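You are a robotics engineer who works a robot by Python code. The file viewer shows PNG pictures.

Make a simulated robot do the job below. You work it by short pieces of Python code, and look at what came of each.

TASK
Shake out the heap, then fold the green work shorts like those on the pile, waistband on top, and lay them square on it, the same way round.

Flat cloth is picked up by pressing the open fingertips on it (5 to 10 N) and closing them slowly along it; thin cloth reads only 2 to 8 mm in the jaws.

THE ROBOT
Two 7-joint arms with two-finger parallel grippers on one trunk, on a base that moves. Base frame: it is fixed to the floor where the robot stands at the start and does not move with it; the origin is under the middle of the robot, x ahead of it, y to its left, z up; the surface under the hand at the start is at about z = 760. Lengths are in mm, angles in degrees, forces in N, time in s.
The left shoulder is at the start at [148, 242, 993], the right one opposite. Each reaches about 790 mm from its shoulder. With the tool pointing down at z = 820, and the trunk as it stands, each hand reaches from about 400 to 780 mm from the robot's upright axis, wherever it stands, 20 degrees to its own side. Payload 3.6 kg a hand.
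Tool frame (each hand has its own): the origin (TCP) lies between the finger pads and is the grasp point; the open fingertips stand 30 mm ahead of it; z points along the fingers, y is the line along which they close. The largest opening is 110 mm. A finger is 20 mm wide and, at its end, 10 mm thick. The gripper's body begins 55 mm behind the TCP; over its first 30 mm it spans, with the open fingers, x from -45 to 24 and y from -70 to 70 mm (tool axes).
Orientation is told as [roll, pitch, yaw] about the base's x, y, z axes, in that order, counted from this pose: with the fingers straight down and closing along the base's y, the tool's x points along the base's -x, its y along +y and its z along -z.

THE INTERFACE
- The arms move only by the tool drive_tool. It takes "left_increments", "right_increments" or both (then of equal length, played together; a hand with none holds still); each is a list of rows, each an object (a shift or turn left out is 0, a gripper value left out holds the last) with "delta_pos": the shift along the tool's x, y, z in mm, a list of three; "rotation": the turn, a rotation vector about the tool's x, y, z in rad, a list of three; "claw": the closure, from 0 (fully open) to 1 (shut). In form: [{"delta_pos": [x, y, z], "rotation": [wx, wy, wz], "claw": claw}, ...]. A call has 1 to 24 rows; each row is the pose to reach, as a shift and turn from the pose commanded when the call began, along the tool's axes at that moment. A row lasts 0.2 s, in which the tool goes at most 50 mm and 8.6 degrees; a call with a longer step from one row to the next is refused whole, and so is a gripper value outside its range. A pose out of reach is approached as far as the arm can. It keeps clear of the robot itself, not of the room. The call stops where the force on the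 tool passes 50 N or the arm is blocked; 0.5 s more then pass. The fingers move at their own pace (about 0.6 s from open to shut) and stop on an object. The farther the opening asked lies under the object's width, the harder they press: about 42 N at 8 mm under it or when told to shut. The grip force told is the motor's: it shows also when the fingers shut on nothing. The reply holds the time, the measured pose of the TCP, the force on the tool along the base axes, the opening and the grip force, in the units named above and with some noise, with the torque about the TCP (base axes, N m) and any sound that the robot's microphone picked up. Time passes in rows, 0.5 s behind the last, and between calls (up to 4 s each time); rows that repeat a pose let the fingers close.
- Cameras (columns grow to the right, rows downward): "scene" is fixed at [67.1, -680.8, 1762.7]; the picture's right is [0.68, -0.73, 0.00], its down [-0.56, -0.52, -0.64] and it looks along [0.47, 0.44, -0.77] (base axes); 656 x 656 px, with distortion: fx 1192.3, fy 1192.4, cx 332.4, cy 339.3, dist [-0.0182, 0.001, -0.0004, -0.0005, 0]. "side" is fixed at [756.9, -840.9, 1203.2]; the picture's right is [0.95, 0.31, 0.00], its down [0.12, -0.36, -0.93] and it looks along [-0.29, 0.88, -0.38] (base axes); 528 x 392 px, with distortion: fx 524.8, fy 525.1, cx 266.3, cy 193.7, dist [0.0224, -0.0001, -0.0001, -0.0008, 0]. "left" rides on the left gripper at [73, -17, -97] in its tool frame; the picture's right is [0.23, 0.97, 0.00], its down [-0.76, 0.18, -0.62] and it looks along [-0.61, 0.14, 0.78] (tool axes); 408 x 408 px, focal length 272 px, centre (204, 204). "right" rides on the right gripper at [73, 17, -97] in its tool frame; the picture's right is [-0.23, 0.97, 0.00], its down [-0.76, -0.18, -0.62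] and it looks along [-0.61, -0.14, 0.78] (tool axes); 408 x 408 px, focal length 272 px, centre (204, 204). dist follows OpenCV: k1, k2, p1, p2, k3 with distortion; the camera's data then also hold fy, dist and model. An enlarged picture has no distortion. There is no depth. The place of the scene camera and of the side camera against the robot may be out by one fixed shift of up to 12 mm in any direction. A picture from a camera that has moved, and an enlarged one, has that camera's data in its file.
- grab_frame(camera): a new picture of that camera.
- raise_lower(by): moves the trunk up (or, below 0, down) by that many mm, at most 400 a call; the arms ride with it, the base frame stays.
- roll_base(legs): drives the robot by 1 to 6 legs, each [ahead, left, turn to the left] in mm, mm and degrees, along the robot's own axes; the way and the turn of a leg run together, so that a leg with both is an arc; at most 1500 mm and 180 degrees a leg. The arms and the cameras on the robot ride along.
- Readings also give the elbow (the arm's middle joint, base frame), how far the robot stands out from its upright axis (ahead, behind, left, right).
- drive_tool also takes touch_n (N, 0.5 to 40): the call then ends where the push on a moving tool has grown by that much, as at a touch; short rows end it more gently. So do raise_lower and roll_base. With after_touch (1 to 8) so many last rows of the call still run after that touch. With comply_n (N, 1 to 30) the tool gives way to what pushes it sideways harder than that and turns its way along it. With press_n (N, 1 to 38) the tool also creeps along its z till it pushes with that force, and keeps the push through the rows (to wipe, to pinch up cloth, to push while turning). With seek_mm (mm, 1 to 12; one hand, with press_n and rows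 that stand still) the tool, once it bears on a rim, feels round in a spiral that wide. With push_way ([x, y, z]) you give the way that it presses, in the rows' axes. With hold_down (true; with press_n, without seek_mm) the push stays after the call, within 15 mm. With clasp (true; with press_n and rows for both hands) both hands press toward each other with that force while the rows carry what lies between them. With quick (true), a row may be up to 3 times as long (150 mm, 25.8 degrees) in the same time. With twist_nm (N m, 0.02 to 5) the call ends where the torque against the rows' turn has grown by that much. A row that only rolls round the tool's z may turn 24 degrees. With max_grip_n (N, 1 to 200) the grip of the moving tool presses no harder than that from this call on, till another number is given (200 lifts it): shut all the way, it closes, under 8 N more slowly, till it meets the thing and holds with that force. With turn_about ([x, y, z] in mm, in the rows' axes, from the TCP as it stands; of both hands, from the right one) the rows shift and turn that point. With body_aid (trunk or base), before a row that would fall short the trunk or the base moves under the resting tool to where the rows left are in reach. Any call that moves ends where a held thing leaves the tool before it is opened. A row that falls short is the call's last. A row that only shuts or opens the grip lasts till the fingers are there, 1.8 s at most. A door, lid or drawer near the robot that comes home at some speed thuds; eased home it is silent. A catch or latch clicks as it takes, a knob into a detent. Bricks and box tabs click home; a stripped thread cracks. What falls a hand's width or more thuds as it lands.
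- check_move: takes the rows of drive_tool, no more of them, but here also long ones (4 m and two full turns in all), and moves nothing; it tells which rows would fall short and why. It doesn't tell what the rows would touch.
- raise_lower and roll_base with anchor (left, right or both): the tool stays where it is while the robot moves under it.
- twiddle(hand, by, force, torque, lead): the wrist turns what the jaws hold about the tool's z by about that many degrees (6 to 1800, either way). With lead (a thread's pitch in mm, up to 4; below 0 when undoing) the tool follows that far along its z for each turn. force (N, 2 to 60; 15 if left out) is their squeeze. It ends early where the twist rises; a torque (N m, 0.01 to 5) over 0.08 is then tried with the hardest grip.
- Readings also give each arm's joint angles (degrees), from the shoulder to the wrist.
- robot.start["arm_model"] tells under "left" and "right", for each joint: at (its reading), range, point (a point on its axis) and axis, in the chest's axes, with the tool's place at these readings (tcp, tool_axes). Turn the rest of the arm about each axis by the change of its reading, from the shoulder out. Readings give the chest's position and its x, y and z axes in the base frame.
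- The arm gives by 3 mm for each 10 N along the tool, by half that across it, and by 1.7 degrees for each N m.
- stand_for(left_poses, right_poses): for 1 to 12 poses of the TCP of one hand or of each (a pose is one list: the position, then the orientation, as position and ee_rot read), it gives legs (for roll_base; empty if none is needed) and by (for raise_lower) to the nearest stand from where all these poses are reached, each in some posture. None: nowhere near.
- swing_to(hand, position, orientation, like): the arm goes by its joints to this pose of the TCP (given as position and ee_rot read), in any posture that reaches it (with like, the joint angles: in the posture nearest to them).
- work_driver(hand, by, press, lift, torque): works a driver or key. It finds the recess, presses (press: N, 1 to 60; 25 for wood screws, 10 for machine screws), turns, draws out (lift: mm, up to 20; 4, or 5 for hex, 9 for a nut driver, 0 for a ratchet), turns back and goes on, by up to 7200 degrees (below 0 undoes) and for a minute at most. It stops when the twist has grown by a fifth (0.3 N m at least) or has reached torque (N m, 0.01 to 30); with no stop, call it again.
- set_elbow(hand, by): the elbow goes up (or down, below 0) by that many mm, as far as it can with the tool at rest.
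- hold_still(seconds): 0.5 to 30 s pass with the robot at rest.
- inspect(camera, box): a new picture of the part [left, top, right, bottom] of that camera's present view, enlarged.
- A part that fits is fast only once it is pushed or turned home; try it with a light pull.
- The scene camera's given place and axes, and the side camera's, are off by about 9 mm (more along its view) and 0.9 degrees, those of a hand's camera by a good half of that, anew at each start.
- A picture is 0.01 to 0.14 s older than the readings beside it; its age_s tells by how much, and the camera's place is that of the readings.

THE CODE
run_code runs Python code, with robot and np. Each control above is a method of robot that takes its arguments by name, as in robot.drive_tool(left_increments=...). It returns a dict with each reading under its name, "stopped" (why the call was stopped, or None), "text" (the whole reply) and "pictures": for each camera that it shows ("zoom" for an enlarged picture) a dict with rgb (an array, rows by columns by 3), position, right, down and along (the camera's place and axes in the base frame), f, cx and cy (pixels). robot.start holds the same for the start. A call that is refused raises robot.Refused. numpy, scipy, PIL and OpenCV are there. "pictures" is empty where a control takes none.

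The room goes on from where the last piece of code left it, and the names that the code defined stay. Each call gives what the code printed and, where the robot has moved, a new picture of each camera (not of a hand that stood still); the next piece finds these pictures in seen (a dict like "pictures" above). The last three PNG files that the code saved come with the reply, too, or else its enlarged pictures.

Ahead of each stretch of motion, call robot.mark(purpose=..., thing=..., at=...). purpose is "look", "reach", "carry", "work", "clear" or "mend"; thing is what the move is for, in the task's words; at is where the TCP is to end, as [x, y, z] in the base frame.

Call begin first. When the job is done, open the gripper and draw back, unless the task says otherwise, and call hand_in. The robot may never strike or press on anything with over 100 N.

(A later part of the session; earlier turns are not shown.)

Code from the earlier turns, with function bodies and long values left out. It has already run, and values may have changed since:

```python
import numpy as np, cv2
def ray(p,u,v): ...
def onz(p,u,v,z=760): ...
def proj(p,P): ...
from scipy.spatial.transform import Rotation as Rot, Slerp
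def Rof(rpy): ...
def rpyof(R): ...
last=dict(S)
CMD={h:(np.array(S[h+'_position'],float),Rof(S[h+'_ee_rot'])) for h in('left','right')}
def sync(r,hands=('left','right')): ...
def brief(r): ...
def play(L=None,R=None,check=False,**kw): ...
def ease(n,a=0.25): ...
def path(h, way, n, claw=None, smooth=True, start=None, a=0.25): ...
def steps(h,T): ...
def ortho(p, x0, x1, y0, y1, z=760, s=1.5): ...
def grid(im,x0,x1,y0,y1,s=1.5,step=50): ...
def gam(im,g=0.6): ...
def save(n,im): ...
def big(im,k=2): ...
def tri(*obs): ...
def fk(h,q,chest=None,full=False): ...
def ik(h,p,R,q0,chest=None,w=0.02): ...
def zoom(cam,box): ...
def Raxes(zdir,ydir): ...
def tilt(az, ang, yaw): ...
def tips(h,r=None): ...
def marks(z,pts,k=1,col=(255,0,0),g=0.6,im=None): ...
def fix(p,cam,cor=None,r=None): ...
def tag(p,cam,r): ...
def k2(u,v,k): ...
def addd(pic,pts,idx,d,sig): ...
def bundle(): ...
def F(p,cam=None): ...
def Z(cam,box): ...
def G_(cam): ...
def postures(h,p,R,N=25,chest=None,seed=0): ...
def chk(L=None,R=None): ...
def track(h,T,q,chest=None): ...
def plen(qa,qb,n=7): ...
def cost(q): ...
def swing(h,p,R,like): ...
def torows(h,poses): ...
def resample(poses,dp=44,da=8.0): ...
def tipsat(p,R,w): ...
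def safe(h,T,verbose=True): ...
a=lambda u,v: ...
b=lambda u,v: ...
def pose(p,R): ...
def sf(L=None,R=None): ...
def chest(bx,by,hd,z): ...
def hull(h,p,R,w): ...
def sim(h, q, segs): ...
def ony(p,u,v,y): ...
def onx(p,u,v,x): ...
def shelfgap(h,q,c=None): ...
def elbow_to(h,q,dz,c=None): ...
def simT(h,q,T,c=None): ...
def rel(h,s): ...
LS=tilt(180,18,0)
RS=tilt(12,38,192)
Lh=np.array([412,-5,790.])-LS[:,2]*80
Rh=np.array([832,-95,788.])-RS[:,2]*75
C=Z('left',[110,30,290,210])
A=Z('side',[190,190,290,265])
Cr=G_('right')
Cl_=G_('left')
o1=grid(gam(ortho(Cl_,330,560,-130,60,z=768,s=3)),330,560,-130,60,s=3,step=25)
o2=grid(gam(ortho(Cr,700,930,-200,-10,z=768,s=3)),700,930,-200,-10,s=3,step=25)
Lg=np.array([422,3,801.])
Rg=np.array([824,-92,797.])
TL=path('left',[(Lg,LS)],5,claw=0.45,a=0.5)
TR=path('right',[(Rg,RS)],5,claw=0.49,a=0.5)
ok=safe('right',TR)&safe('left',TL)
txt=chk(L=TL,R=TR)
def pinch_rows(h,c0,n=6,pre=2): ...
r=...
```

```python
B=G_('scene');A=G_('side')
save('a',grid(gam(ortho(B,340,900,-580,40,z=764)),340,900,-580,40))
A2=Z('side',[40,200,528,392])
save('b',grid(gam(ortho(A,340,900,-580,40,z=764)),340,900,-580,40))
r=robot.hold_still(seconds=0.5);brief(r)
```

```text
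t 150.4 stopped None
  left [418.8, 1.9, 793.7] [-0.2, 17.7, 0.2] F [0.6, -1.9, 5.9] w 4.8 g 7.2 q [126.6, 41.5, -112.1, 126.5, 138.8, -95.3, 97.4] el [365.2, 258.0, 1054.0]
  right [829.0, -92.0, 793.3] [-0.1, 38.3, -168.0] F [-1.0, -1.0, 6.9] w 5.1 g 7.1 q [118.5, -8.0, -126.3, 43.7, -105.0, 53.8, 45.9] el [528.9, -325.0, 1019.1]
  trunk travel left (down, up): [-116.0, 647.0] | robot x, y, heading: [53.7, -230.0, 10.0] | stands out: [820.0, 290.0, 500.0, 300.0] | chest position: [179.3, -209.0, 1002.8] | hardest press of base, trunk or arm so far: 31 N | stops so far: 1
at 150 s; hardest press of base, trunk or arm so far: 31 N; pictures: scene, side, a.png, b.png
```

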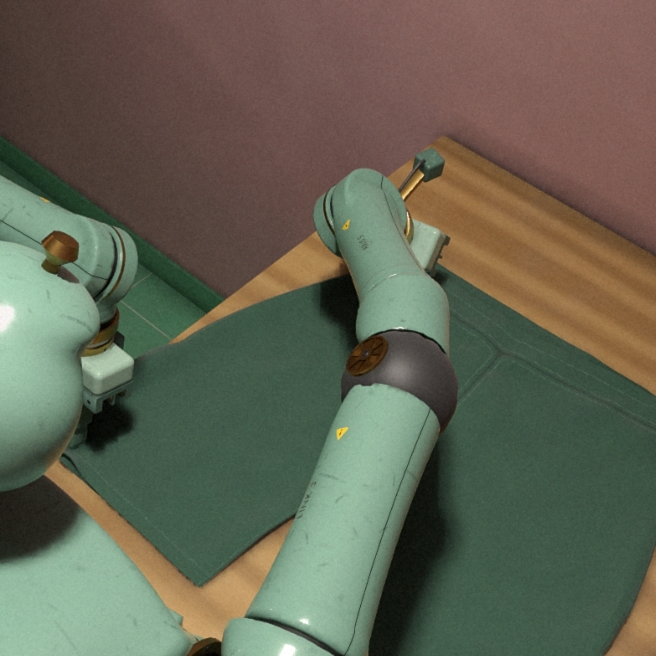

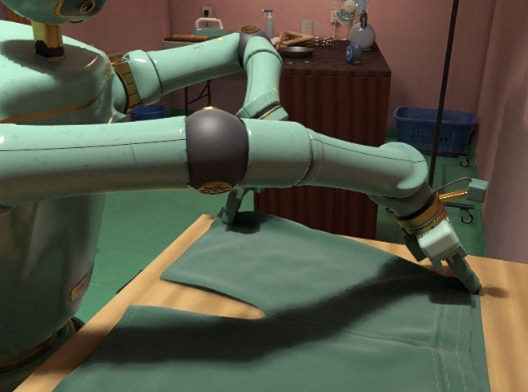

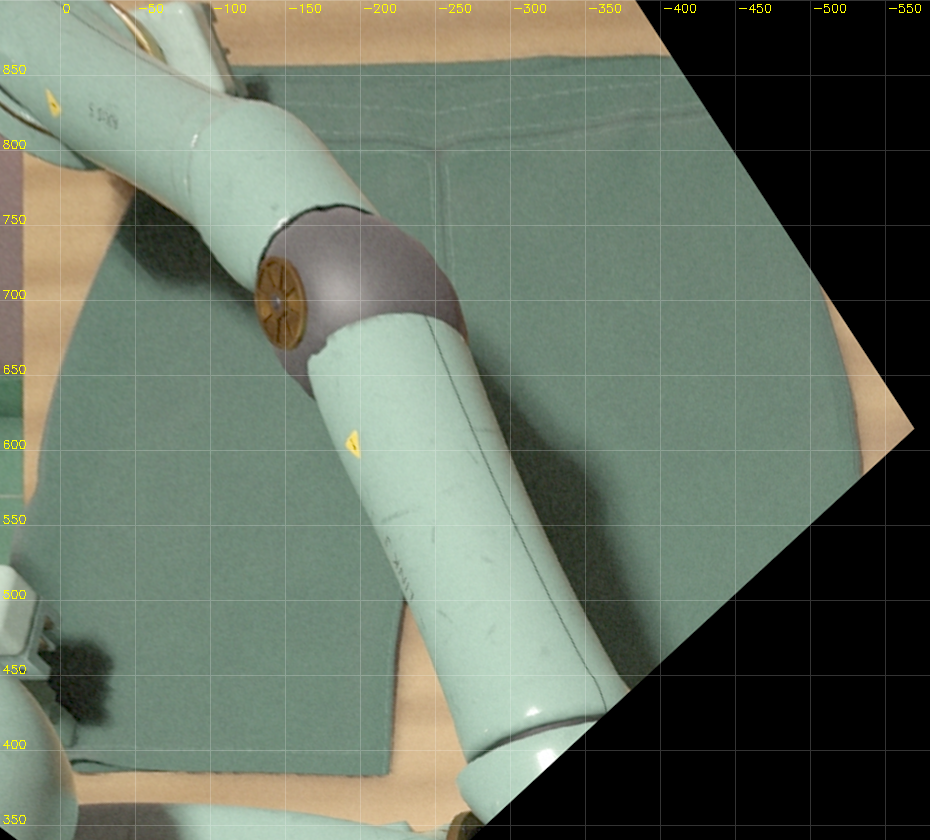

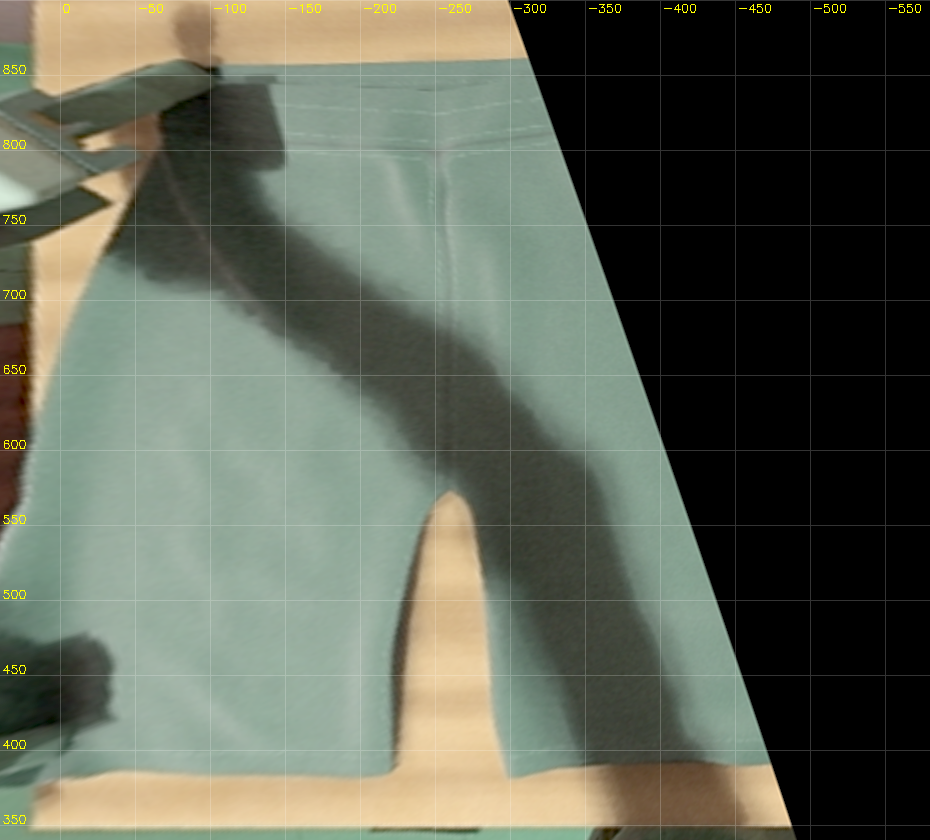

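```python
def arcL(th):
    t=np.radians(th);return np.array([420+4*th/180,-254+256*np.cos(t),797+8*th/180+212*np.sin(t)])
def arcR(th):
    t=np.radians(th);return np.array([829+3*th/180,-248+156*np.cos(t),796+8*th/180+122*np.sin(t)])
def ori(keys,th):
    return Slerp([k for k,_ in keys],Rot.from_matrix([R for _,R in keys]))(th).as_matrix()
KL=[(0,LS),(60,tilt(-160,20,0)),(105,tilt(-130,24,0)),(180,tilt(-150,10,0))]
KR=[(0,RS),(105,tilt(22,46,188)),(180,tilt(35,45,182))]
TH=105
ths=[3]+list(3+(TH-3)*ease(15,0.2))
TL=[(arcL(t),ori(KL,t),1.0) for t in ths];TR=[(arcR(t),ori(KR,t),1.0) for t in ths]
print([round(np.linalg.norm((a[0]+30*a[1][:,2])-(b[0]+30*b[1][:,2]))) for a,b in zip(TL,TR)])
safe('right',TR);safe('left',TL);print(chk(L=TL,R=TR))
for h2 in(-15,-20):
  for h,T,arc,K in(('left',TL,arcL,KL),('right',TR,arcR,KR)):
    q=track(h,T,np.array(last[h+'_joint angles']))[-1][0]
    c=(54,-230,10,1003);c2=(54,-230,h2,1003)
    sim(h,q,[(T[-1][0],T[-1][1],c),(T[-1][0],T[-1][1],c2),(arc(145),ori(K,145),c2),(arc(180),ori(K,180),c2)])
```

```text
[446, 445, 445, 445, 445, 445, 445, 445, 445, 445, 445, 445, 445, 446, 446, 447]
right steps (np.float64(21.6), np.float64(0.9)) elbow zmin 1024.0 end [ 511. -545. 1115.] wrist zmin 952.0 q end [ 140.   32. -126.   86. -111.   44.   54.] ik err 0.0 bad []
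left steps (np.float64(35.5), np.float64(2.1)) elbow zmin 1063.0 end [ 459.    6. 1070.] wrist zmin 989.0 q end [ 123.  -10.  -66.   89.  153. -112.  133.] ik err 28.9 bad []
left hand would fall short: row 7, 8, 9, 10, 11, 12, 13 (row 7: joint 5 at its end (1 is at the shoulder); short by 30.0 mm and 1.0 degrees; the last pose is in reach with the trunk moved by -100.0 mm; with body_aid the robot looks for a place from which the rows are in reach)
left [ 422. -320. 1006.] [ 123.   24.  -65.  118.  154. -105.  150.] err 0.0 elbow [ 564.  -10. 1068.] 1068
left [ 423. -464.  925.] [ 118.   -3.  -77.   93.  138. -106.  147.] err 0.0 elbow [ 545. -158. 1042.] 1042
left [ 424. -510.  805.] [ 107.  -14.  -87.   80.  125. -104.  141.] err 0.0 elbow [ 518. -212.  978.] 978
right [ 831. -288.  919.] [ 122.  -17. -107.   31.  -89.   51.   13.] err 0.1 elbow [ 442. -464. 1044.] 1044
right [ 831. -376.  872.] [ 117.   -2. -104.   41.  -86.   47.    9.] err 0.0 elbow [ 444. -546. 1022.] 1022
right [ 832. -404.  804.] [108.  -0. -99.  35. -80.  46.  -3.] err 0.0 elbow [ 444. -552.  974.] 974
left [ 422. -320. 1006.] [ 123.   31.  -64.  123.  155. -105.  153.] err 0.0 elbow [ 579.  -17. 1068.] 1068
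left [ 423. -464.  925.] [ 118.    4.  -77.  100.  138. -105.  151.] err 0.0 elbow [ 566. -165. 1041.] 1041
left [ 424. -510.  805.] [ 107.   -7.  -86.   88.  124. -104.  146.] err 0.0 elbow [ 542. -219.  975.] 975
right [ 831. -288.  919.] [ 117.  -23.  -91.   26. -106.   54.    9.] err 19.1 elbow [ 420. -462. 1025.] 1025
right [ 831. -376.  872.] [111. -21. -86.  11. -93.  56. -13.] err 14.3 elbow [ 423. -473. 1001.] 1001
right [ 832. -404.  804.] [104. -17. -83.  11. -89.  53. -19.] err 10.3 elbow [ 423. -494.  966.] 966
at 152 s; hardest press of base, trunk or arm so far: 31 N; pictures: scene, side
```

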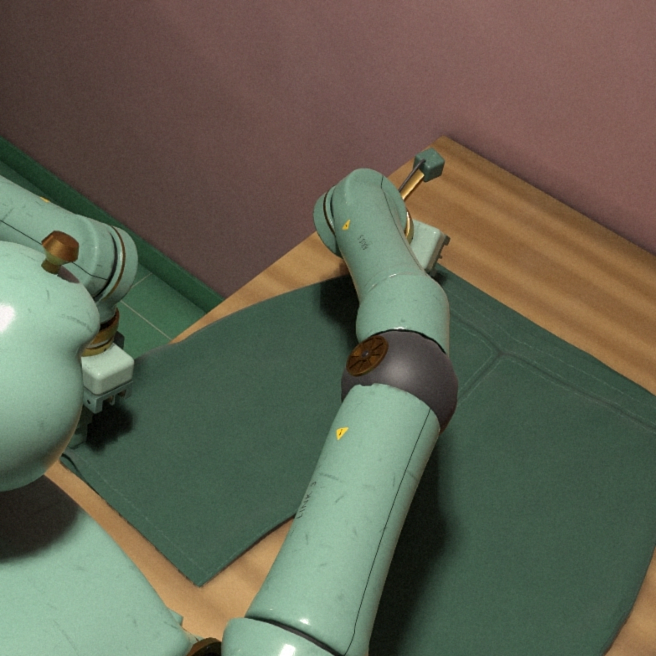

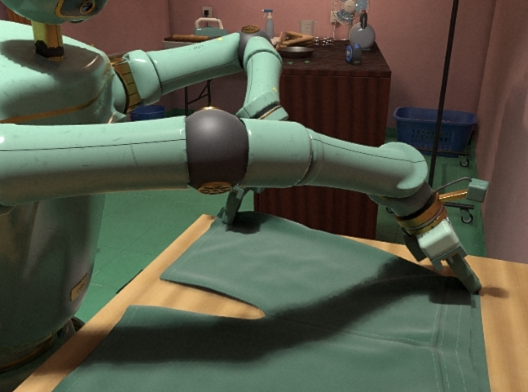

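```python
def arcL(th):
    t=np.radians(th);return np.array([420+4*th/180+12*np.sin(t),-254+256*np.cos(t),797+8*th/180+200*np.sin(t)])
for KL in ([(0,LS),(25,tilt(180,8,0)),(55,tilt(-60,10,0)),(105,tilt(-100,18,0)),(180,tilt(-130,10,0))],
           [(0,LS),(25,tilt(180,10,0)),(55,tilt(-150,5,0)),(105,tilt(-115,18,0)),(180,tilt(-130,10,0))]):
    TL=[(arcL(t),ori(KL,t),1.0) for t in ths]
    safe('left',TL);txt=chk(L=TL,R=TR);print(txt)
    for h,T,arc,K in(('left',TL,arcL,KL),('right',TR,arcR,KR)):
        q=track(h,T,np.array(last[h+'_joint angles']))[-1][0]
        c=(54,-230,10,1003);c2=(54,-230,-12,1003)
        sim(h,q,[(T[-1][0],T[-1][1],c),(T[-1][0],T[-1][1],c2),(arc(145),ori(K,145),c2),(arc(180),ori(K,180),c2)])
    if 'every row' in txt: break
```

```text
left steps (np.float64(35.5), np.float64(4.1)) elbow zmin 1063.0 end [ 411.   25. 1177.] wrist zmin 989.0 q end [147.  -4. -88.  95. 153. -81. 111.] ik err 0.0 bad []
every row is in reach
left [ 434. -320.  995.] [153.  23. -95. 119. 150. -76. 125.] err 0.0 elbow [ 488.   23. 1194.] 1182
left [ 430. -464.  918.] [ 143.   -7. -100.   93.  145.  -74.  124.] err 0.0 elbow [ 492. -142. 1157.] 1157
left [ 424. -510.  805.] [ 131.  -21. -109.   79.  139.  -71.  121.] err 0.0 elbow [ 485. -213. 1083.] 1083
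right [ 831. -288.  919.] [ 125.   -8. -110.   43.  -92.   48.   23.] err 0.0 elbow [ 456. -488. 1060.] 1060
right [ 831. -376.  872.] [ 119.    6. -106.   51.  -88.   44.   16.] err 0.0 elbow [ 453. -564. 1032.] 1032
right [ 832. -404.  804.] [ 109.    8. -102.   46.  -82.   42.    6.] err 0.0 elbow [ 452. -576.  982.] 982
at 152 s; hardest press of base, trunk or arm so far: 31 N; pictures: scene, side
```

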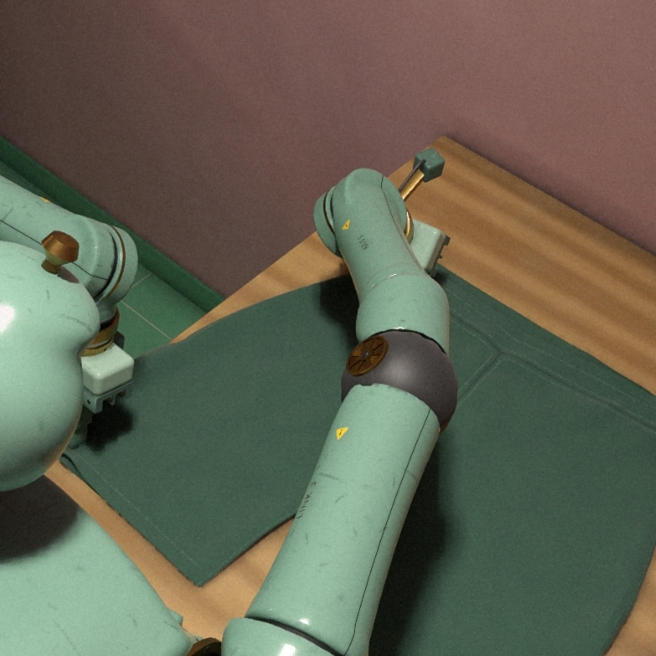

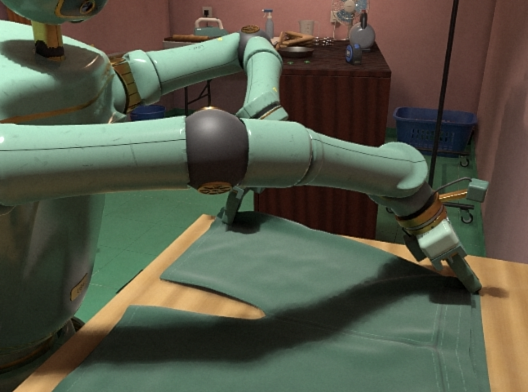

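```python
robot.mark(purpose='work',thing='fold the shorts leg on leg',at=[424,-510,805])
r=play(L=TL,R=TR)
```

```text
t 155.4 stopped None
  left [433.5, -320.8, 991.5] [-17.3, 3.4, -0.9] F [0.0, 0.0, -0.7] w 4.1 g 5.4 q [143.9, -4.6, -86.1, 94.6, 151.0, -84.3, 113.2] el [419.0, 24.0, 1165.9]
  right [831.5, -287.1, 915.9] [-13.7, 44.0, -177.7] F [-0.4, 0.2, -0.5] w 5.1 g 6.4 q [140.0, 31.9, -126.1, 85.8, -110.7, 44.6, 54.3] el [512.0, -542.9, 1116.1]
  left joints allow a turn about the tool's z of: [340.0, -70.0] | right joints allow a turn about the tool's z of: [160.0, -230.0] | trunk travel left (down, up): [-116.0, 647.0] | robot x, y, heading: [53.7, -230.0, 10.0] | stands out: [780.0, 290.0, 300.0, 470.0] | chest position: [180.3, -208.5, 1002.6] | hardest press of base, trunk or arm so far: 31 N | stops so far: 1
at 155 s; hardest press of base, trunk or arm so far: 31 N; pictures: scene, right, left, side
```

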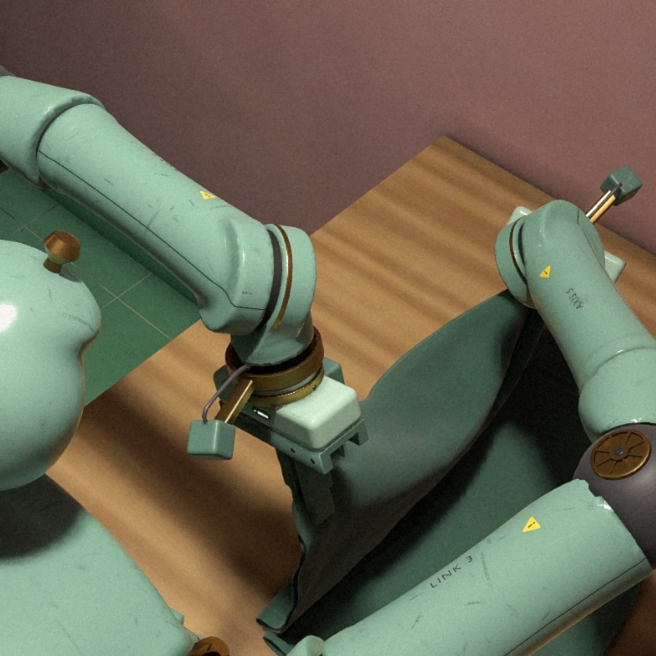

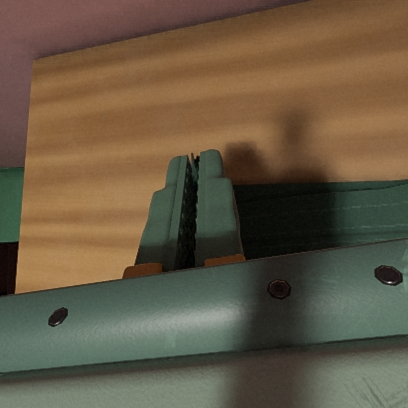

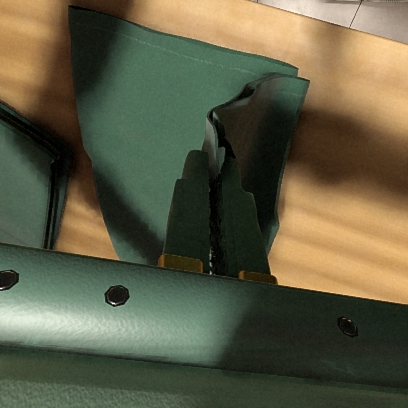

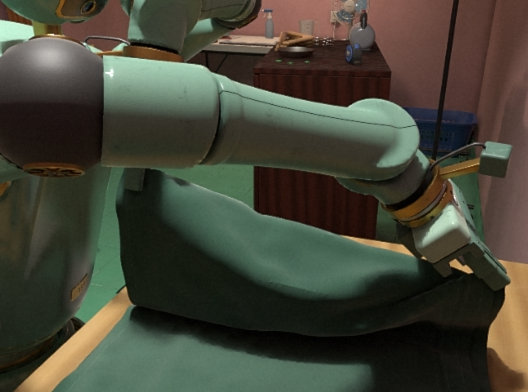

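```python
Cl_=G_('left');Cr=G_('right');CLmid=Cl_
save('a',grid(gam(ortho(Cl_,330,700,-680,-200,z=766,s=2)),330,700,-680,-200,s=2,step=25))
save('b',grid(gam(ortho(Cr,760,960,-520,-200,z=766,s=2),.45),760,960,-520,-200,s=2,step=25))
r=robot.roll_base(legs=[[0,0,-18]],anchor='both');brief(r)
```

```text
t 159.5 stopped None
  left [434.1, -319.1, 991.1] [-17.4, 3.5, -0.7] F [0.4, 0.2, -0.4] w 4.1 g 5.1 q [147.8, 18.3, -91.2, 114.7, 148.8, -80.0, 125.0] el [483.1, 24.0, 1179.1]
  right [831.3, -285.3, 915.4] [-13.9, 44.0, -177.6] F [-0.5, -0.4, -0.7] w 5.1 g 6.8 q [127.3, -0.5, -113.0, 53.0, -95.7, 46.6, 31.0] el [469.0, -502.9, 1073.0]
  trunk travel left (down, up): [-117.0, 646.0] | robot x, y, heading: [51.6, -229.8, -7.8] | stands out: [810.0, 310.0, 360.0, 300.0] | chest position: [180.9, -248.6, 1003.2] | hardest press of base, trunk or arm so far: 31 N | stops so far: 1
at 159 s; hardest press of base, trunk or arm so far: 31 N; pictures: scene, side, a.png, b.png
```

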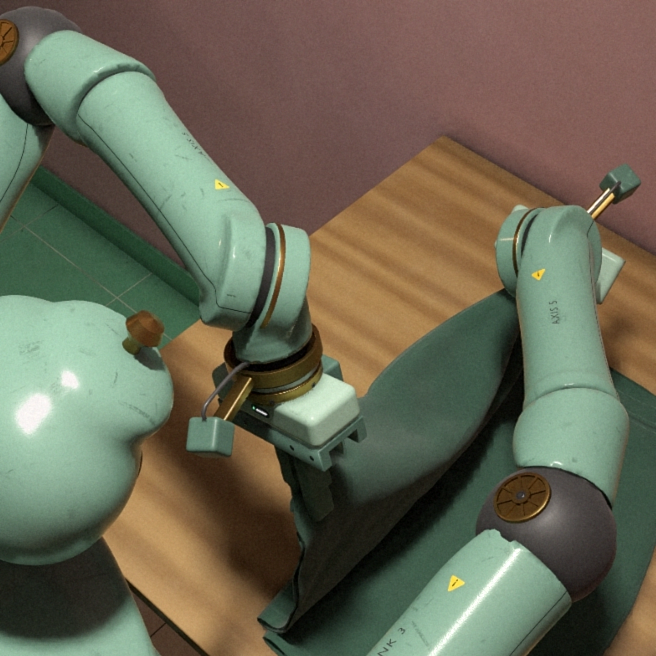

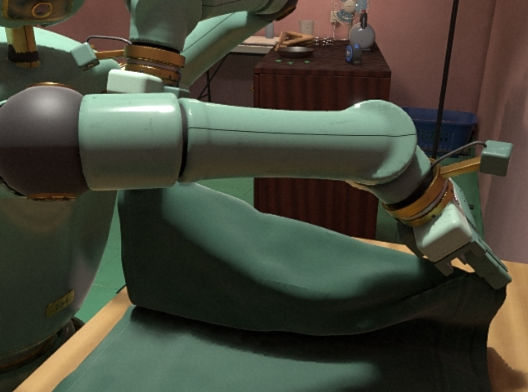

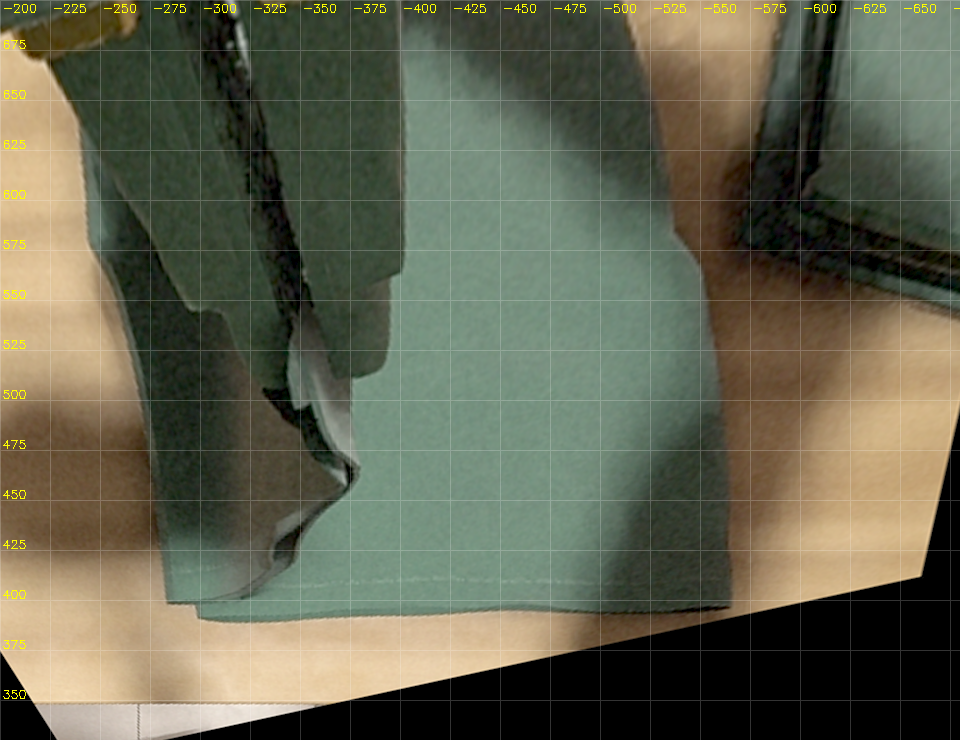

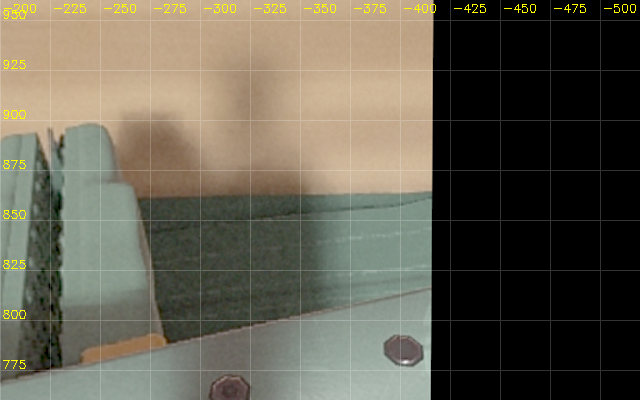

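```python
LE=tilt(-105,24,0);RE=tilt(35,44,183)
TL=path('left',[([428,-420,935],tilt(-102,22,0)),([422,-487,850],LE),([420,-505,810],LE)],12,claw=1.0,a=0.3)
TR=path('right',[([833,-352,885],None),([836,-400,835],RE),([837,-412,810],RE)],12,claw=1.0,a=0.3)
ok=safe('right',TR)&safe('left',TL);txt=chk(L=TL,R=TR);print(txt)
def armgap(TL,TR):
    ql=track('left',TL,np.array(last['left_joint angles']));qr=track('right',TR,np.array(last['right_joint angles']));out=[]
    for (a_,_),(b_,_) in zip(ql,qr):
        def pts(h,q):
            p,R,P_=fk(h,q,full=True);ch=[P_[1],P_[3],P_[5],p-70*R[:,2]]
            return np.array([ch[i]*(1-s)+ch[i+1]*s for i in range(3) for s in np.linspace(0,1,8)])
        X=pts('left',a_);Y=pts('right',b_);out.append(round(np.linalg.norm(X[:,None]-Y[None],axis=2).min()))
    return out
g=armgap(TL,TR);print(g)
if ok and 'every row' in txt and min(g)>140:
    r=play(L=TL,R=TR)
```

```text
right steps (np.float64(18.5), np.float64(3.2)) elbow zmin 993.0 end [ 462. -591.  993.] wrist zmin 947.0 q end [ 112.   16. -104.   52.  -82.   42.    8.] ik err 0.0 bad []
left steps (np.float64(29.3), np.float64(1.0)) elbow zmin 1064.0 end [ 500. -159. 1064.] wrist zmin 984.0 q end [ 126.  -15. -105.   89.  118.  -56.  124.] ik err 0.0 bad []
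every row is in reach
[185, 181, 175, 169, 163, 155, 149, 144, 140, 138, 138, 138]
at 161 s; hardest press of base, trunk or arm so far: 31 N; pictures: scene, side
```

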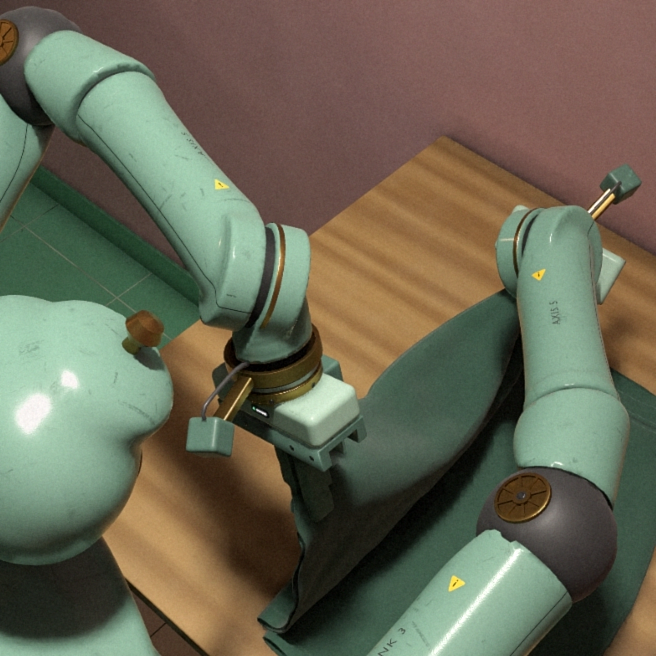

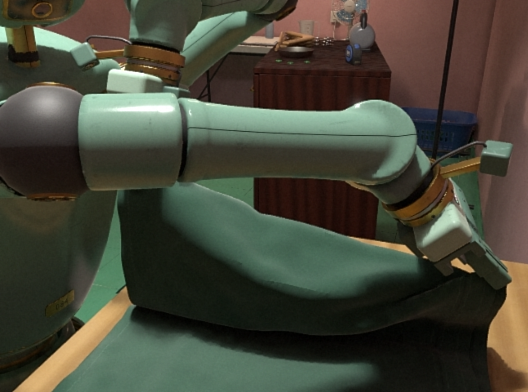

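```python
LE=tilt(-100,32,0);RE=tilt(42,50,188)
TL=path('left',[([428,-415,935],tilt(-100,27,0)),([422,-483,850],LE),([420,-501,810],LE)],12,claw=1.0,a=0.3)
TR=path('right',[([833,-355,885],tilt(34,48,188)),([836,-403,835],RE),([837,-415,808],RE)],12,claw=1.0,a=0.3)
ok=safe('right',TR)&safe('left',TL);txt=chk(L=TL,R=TR);print(txt)
g=armgap(TL,TR);print(g,hull('left',TL[-1][0],LE,5),hull('left',TL[-1][0],LE,45),hull('right',TR[-1][0],RE,5),hull('right',TR[-1][0],RE,45))
if ok and 'every row' in txt and min(g)>150:
    r=play(L=TL,R=TR)
```

```text
right steps (np.float64(19.0), np.float64(2.4)) elbow zmin 969.0 end [ 457. -603.  969.] wrist zmin 930.0 q end [106.  19. -95.  50. -76.  42.  -8.] ik err 0.0 bad []
left steps (np.float64(28.8), np.float64(2.3)) elbow zmin 1056.0 end [ 513. -136. 1056.] wrist zmin 971.0 q end [ 124.  -10. -105.   97.  104.  -47.  130.] ik err 0.0 bad []
every row is in reach
[187, 187, 187, 186, 179, 172, 165, 160, 157, 156, 157, 157] (np.float64(777.0), np.float64(816.0), np.float64(883.0)) (np.float64(767.0), np.float64(816.0), np.float64(883.0)) (np.float64(777.0), np.float64(785.0), np.float64(879.0)) (np.float64(768.0), np.float64(785.0), np.float64(879.0))
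t 163.6 stopped None
  left [418.9, -498.4, 805.8] [-31.2, 5.8, -1.6] F [2.1, 0.8, 1.0] w 4.1 g 4.8 q [123.3, -10.2, -105.1, 97.3, 104.0, -47.4, 129.6] el [514.0, -135.1, 1054.0]
  right [836.8, -412.4, 805.9] [-33.5, 39.3, 175.9] F [-1.4, -0.7, -0.1] w 5.1 g 6.5 q [106.2, 18.3, -95.3, 50.8, -76.9, 41.4, -7.2] el [456.9, -602.1, 969.1]
  left joints allow a turn about the tool's z of: [300.0, -90.0] | right joints allow a turn about the tool's z of: [210.0, -160.0] | trunk travel left (down, up): [-117.0, 646.0] | robot x, y, heading: [51.6, -229.8, -7.8] | stands out: [830.0, 310.0, 300.0, 380.0] | chest position: [180.8, -248.8, 1003.3] | hardest press of base, trunk or arm so far: 31 N | stops so far: 1
at 164 s; hardest press of base, trunk or arm so far: 31 N; pictures: scene, right, left, side
```

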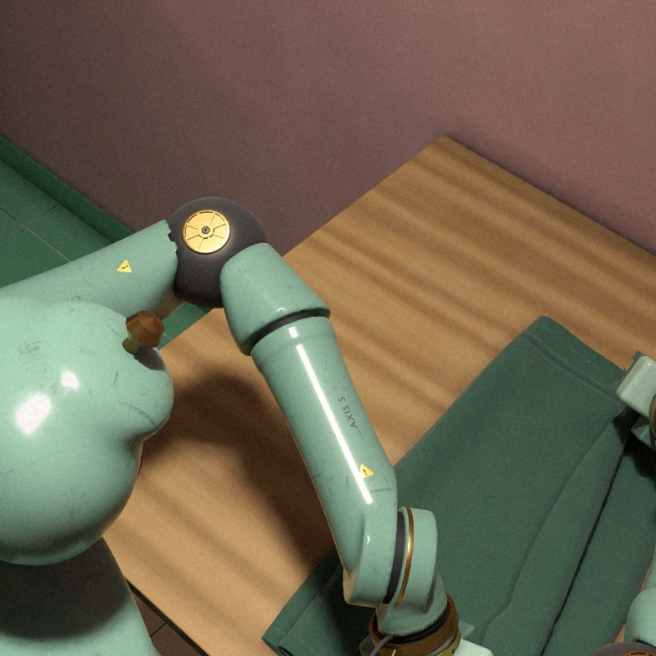

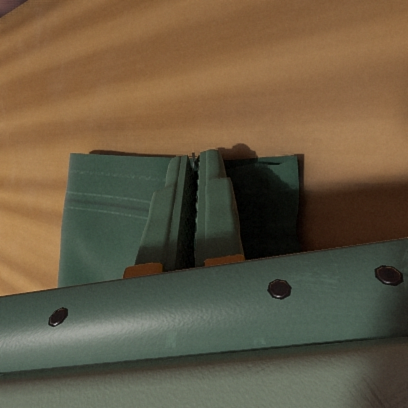

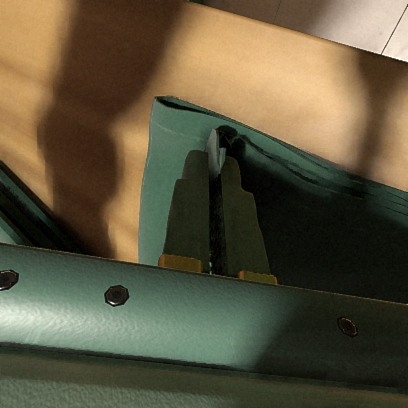

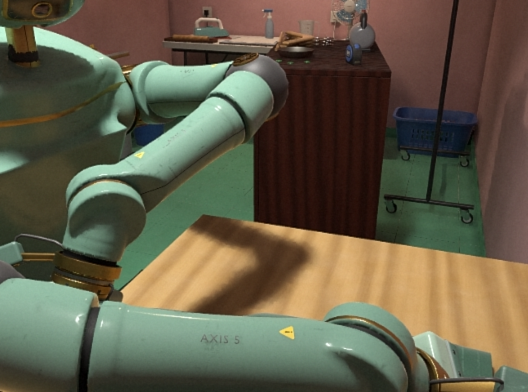

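```python
B=G_('scene');Cl_=G_('left');Cr=G_('right')
save('a',grid(gam(ortho(B,340,920,-600,-200,z=772),.5),340,920,-600,-200))
save('b',big(gam(Z('scene',[440,300,656,656])['rgb'],.5),1.5))
save('c',np.hstack([big(gam(Z('left',[120,70,320,270])['rgb'],.4),1.6),big(gam(Z('right',[110,90,310,290])['rgb'],.4),1.6)]))
print(onz(Cr,298,155,768).round(),onz(Cr,70,153,775).round(),onz(Cl_,155,97,768).round())
```

```text
[ 866. -443.  768.] [ 862. -249.  775.] [ 396. -564.  768.]
at 164 s; hardest press of base, trunk or arm so far: 31 N; pictures: a.png, b.png, c.png
```

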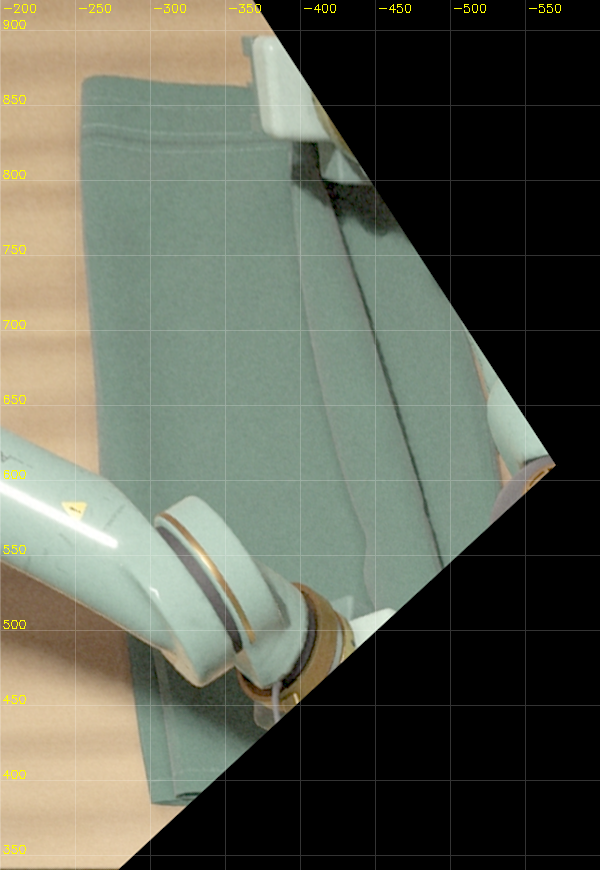

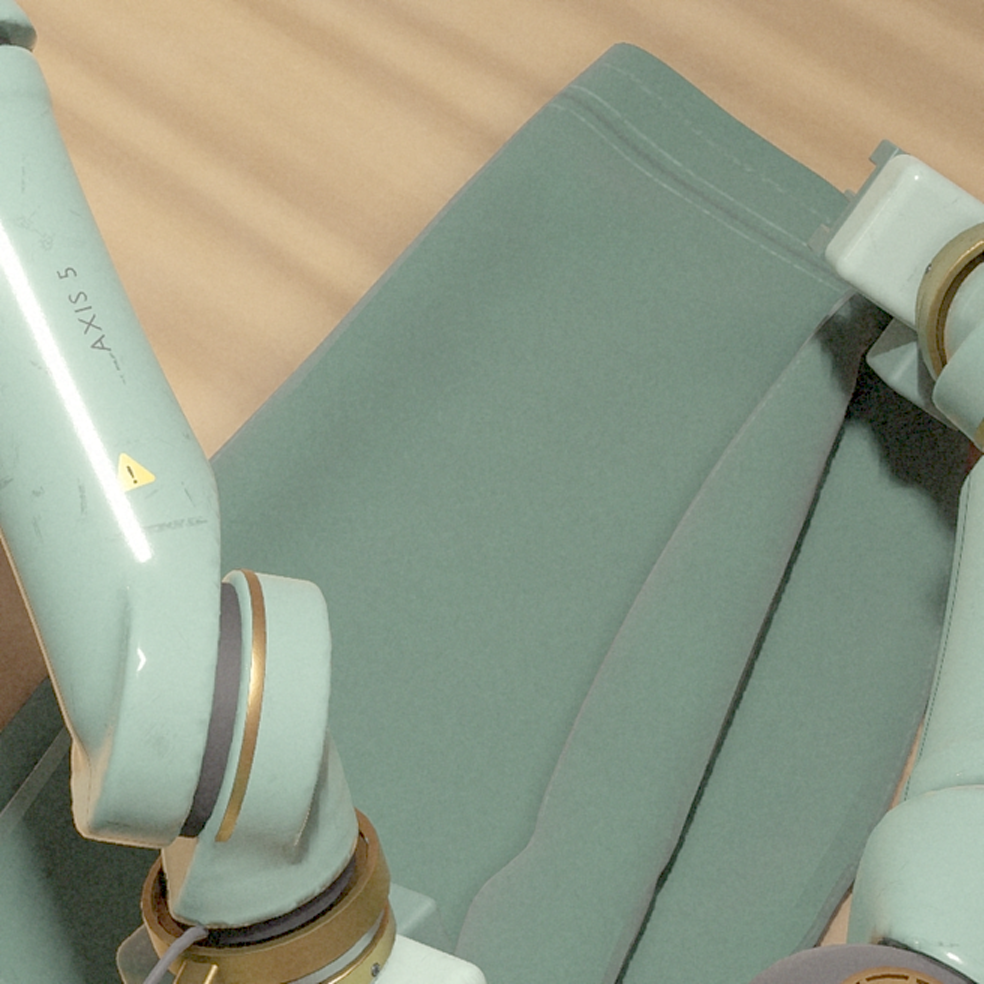

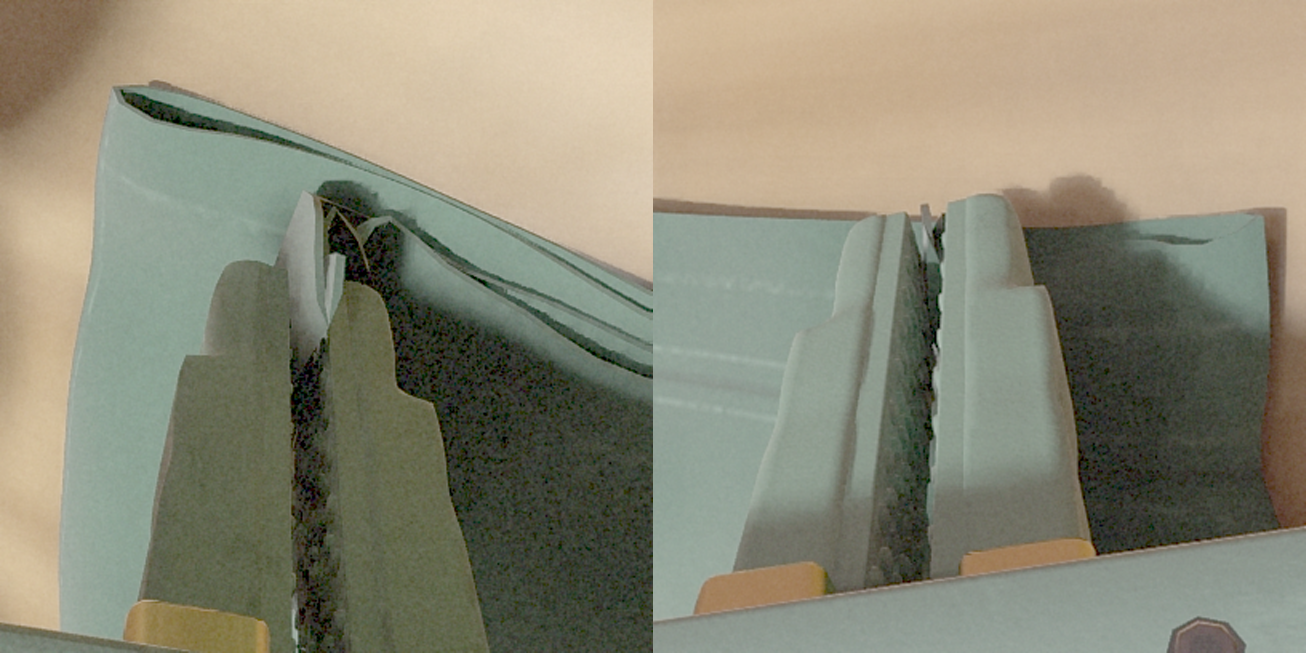

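```python
pl,Rl=CMD['left'];pr,Rr=CMD['right']
pl=np.array(last['left_position']);pr=np.array(last['right_position'])
TL=[(pl+[0,-4,9],Rl,0.8),(pl+[0,-10,20],Rl,0.62),(pl+[0,-16,34],Rl,0.55),(pl+[0,-16,56],Rl,0.5)]
TL+=path('left',[(pl+[10,25,100],tilt(-100,28,0)),([470,-390,925],tilt(-100,20,0))],5,claw=0.5,start=(TL[-1][0],Rl))
TR=[(pr+[0,-6,8],Rr,0.8),(pr+[0,-16,16],Rr,0.62),(pr+[0,-28,28],Rr,0.55),(pr+[-4,-40,50],Rr,0.5)]
TR+=path('right',[(pr+[-25,-60,90],None),([760,-505,925],tilt(35,40,186))],5,claw=0.5,start=(TR[-1][0],Rr))
ok=safe('right',TR)&safe('left',TL);txt=chk(L=TL,R=TR);print(txt)
g=armgap(TL,TR);print(g)
if ok and 'every row' in txt and min(g)>145:
    robot.mark(purpose='clear',thing='green work shorts, folded leg on leg',at=list(TL[-1][0]))
    r=play(L=TL,R=TR)
```

```text
right steps (np.float64(29.2), np.float64(4.7)) elbow zmin 972.0 end [ 395. -692. 1067.] wrist zmin 936.0 q end [ 128.   38. -105.   77.  -87.   58.    6.] ik err 0.0 bad []
left steps (np.float64(39.2), np.float64(3.2)) elbow zmin 1059.0 end [ 513.  -40. 1132.] wrist zmin 976.0 q end [137.   7. -96. 104. 135. -73. 122.] ik err 0.0 bad []
every row is in reach
[156, 151, 145, 146, 157, 189, 226, 264, 277]
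at 164 s; hardest press of base, trunk or arm so far: 31 N; pictures: scene, side
```

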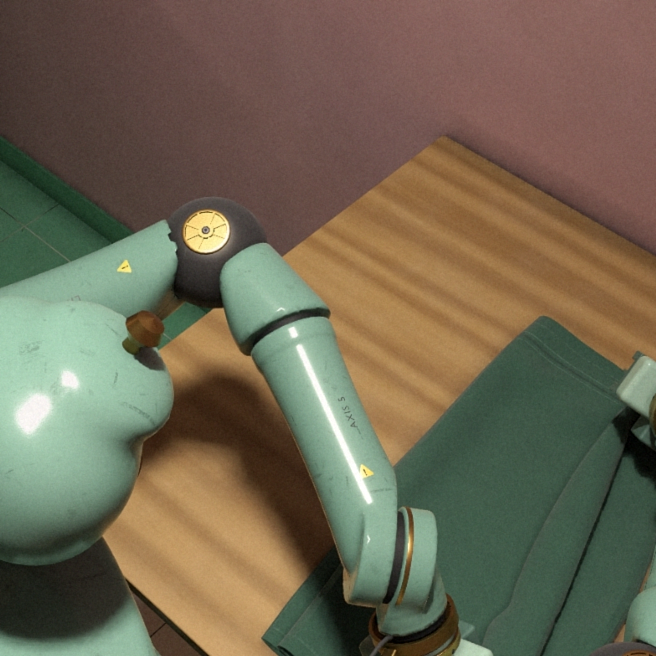

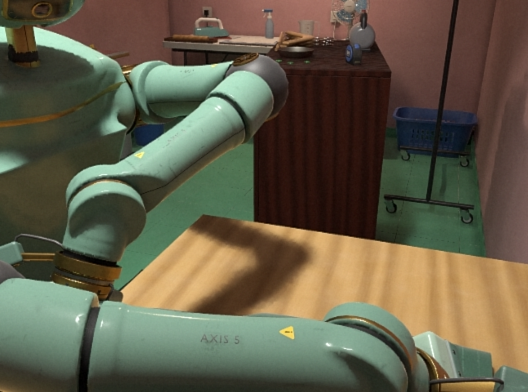

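```python
TL=[(pl+[0,-3,9],Rl,0.8),(pl+[0,-7,20],Rl,0.62),(pl+[0,-10,34],Rl,0.55),(pl+[0,-8,56],Rl,0.5)]
TL+=path('left',[(pl+[10,30,100],tilt(-100,28,0)),([470,-390,925],tilt(-100,20,0))],5,claw=0.5,start=(TL[-1][0],Rl))
ok=safe('left',TL);txt=chk(L=TL,R=TR);print(txt)
g=armgap(TL,TR);print(g)
if ok and 'every row' in txt and min(g)>145:
    robot.mark(purpose='clear',thing='green work shorts, folded leg on leg',at=list(TL[-1][0]))
    r=play(L=TL,R=TR)
```

```text
left steps (np.float64(37.7), np.float64(3.2)) elbow zmin 1059.0 end [ 512.  -40. 1133.] wrist zmin 976.0 q end [137.   7. -96. 104. 135. -73. 122.] ik err 0.0 bad []
every row is in reach
[157, 153, 150, 152, 162, 193, 229, 265, 277]
t 165.9 stopped None
  left [469.2, -388.1, 920.3] [-19.7, 4.0, -0.7] F [-0.1, -0.1, -0.1] w 55.4 g 0.0 q [136.7, 7.6, -96.1, 104.7, 134.3, -72.4, 121.9] el [513.9, -38.0, 1129.9]
  right [761.1, -502.5, 922.8] [-22.3, 34.1, 179.0] F [0.0, -0.5, -0.1] w 55.1 g 0.0 q [127.5, 37.4, -104.1, 76.7, -87.2, 57.9, 6.6] el [396.0, -691.1, 1065.0]
  left joints allow a turn about the tool's z of: [350.0, -80.0] | right joints allow a turn about the tool's z of: [170.0, -170.0] | trunk travel left (down, up): [-117.0, 646.0] | robot x, y, heading: [51.6, -229.8, -7.8] | stands out: [770.0, 310.0, 310.0, 480.0] | chest position: [180.9, -249.0, 1003.2] | hardest press of base, trunk or arm so far: 31 N | stops so far: 1
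at 166 s; hardest press of base, trunk or arm so far: 31 N; pictures: scene, right, left, side
```

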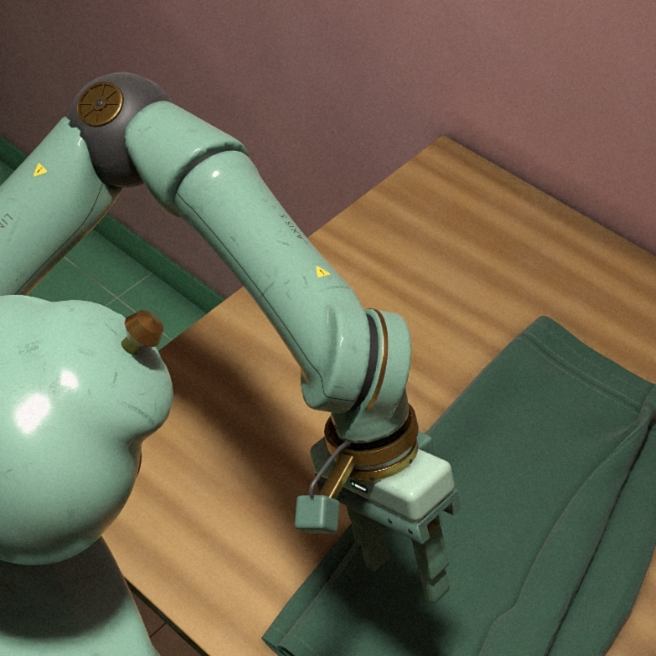

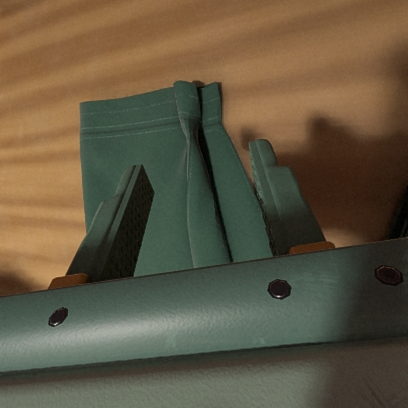

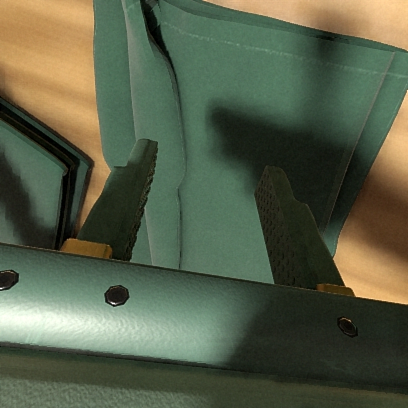

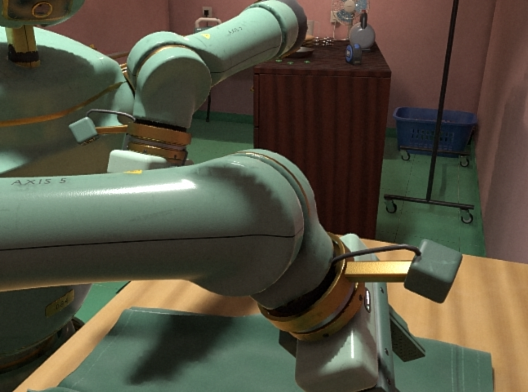

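```python
B=G_('scene');Cl_=G_('left');Cr=G_('right')
ZL=Z('left',[60,0,330,270]);ZR=Z('right',[70,60,290,280])
save('a',big(gam(ZL['rgb'],.45),2.4));save('b',big(gam(ZR['rgb'],.45),2.4))
ims=[grid(gam(ortho(p,340,900,-600,-230,z=775,s=1.4),.5),340,900,-600,-230,s=1.4) for p in(B,Cl_,Cr)]
save('c',np.hstack(ims))
```

```text
at 166 s; hardest press of base, trunk or arm so far: 31 N; pictures: a.png, b.png, c.png
```

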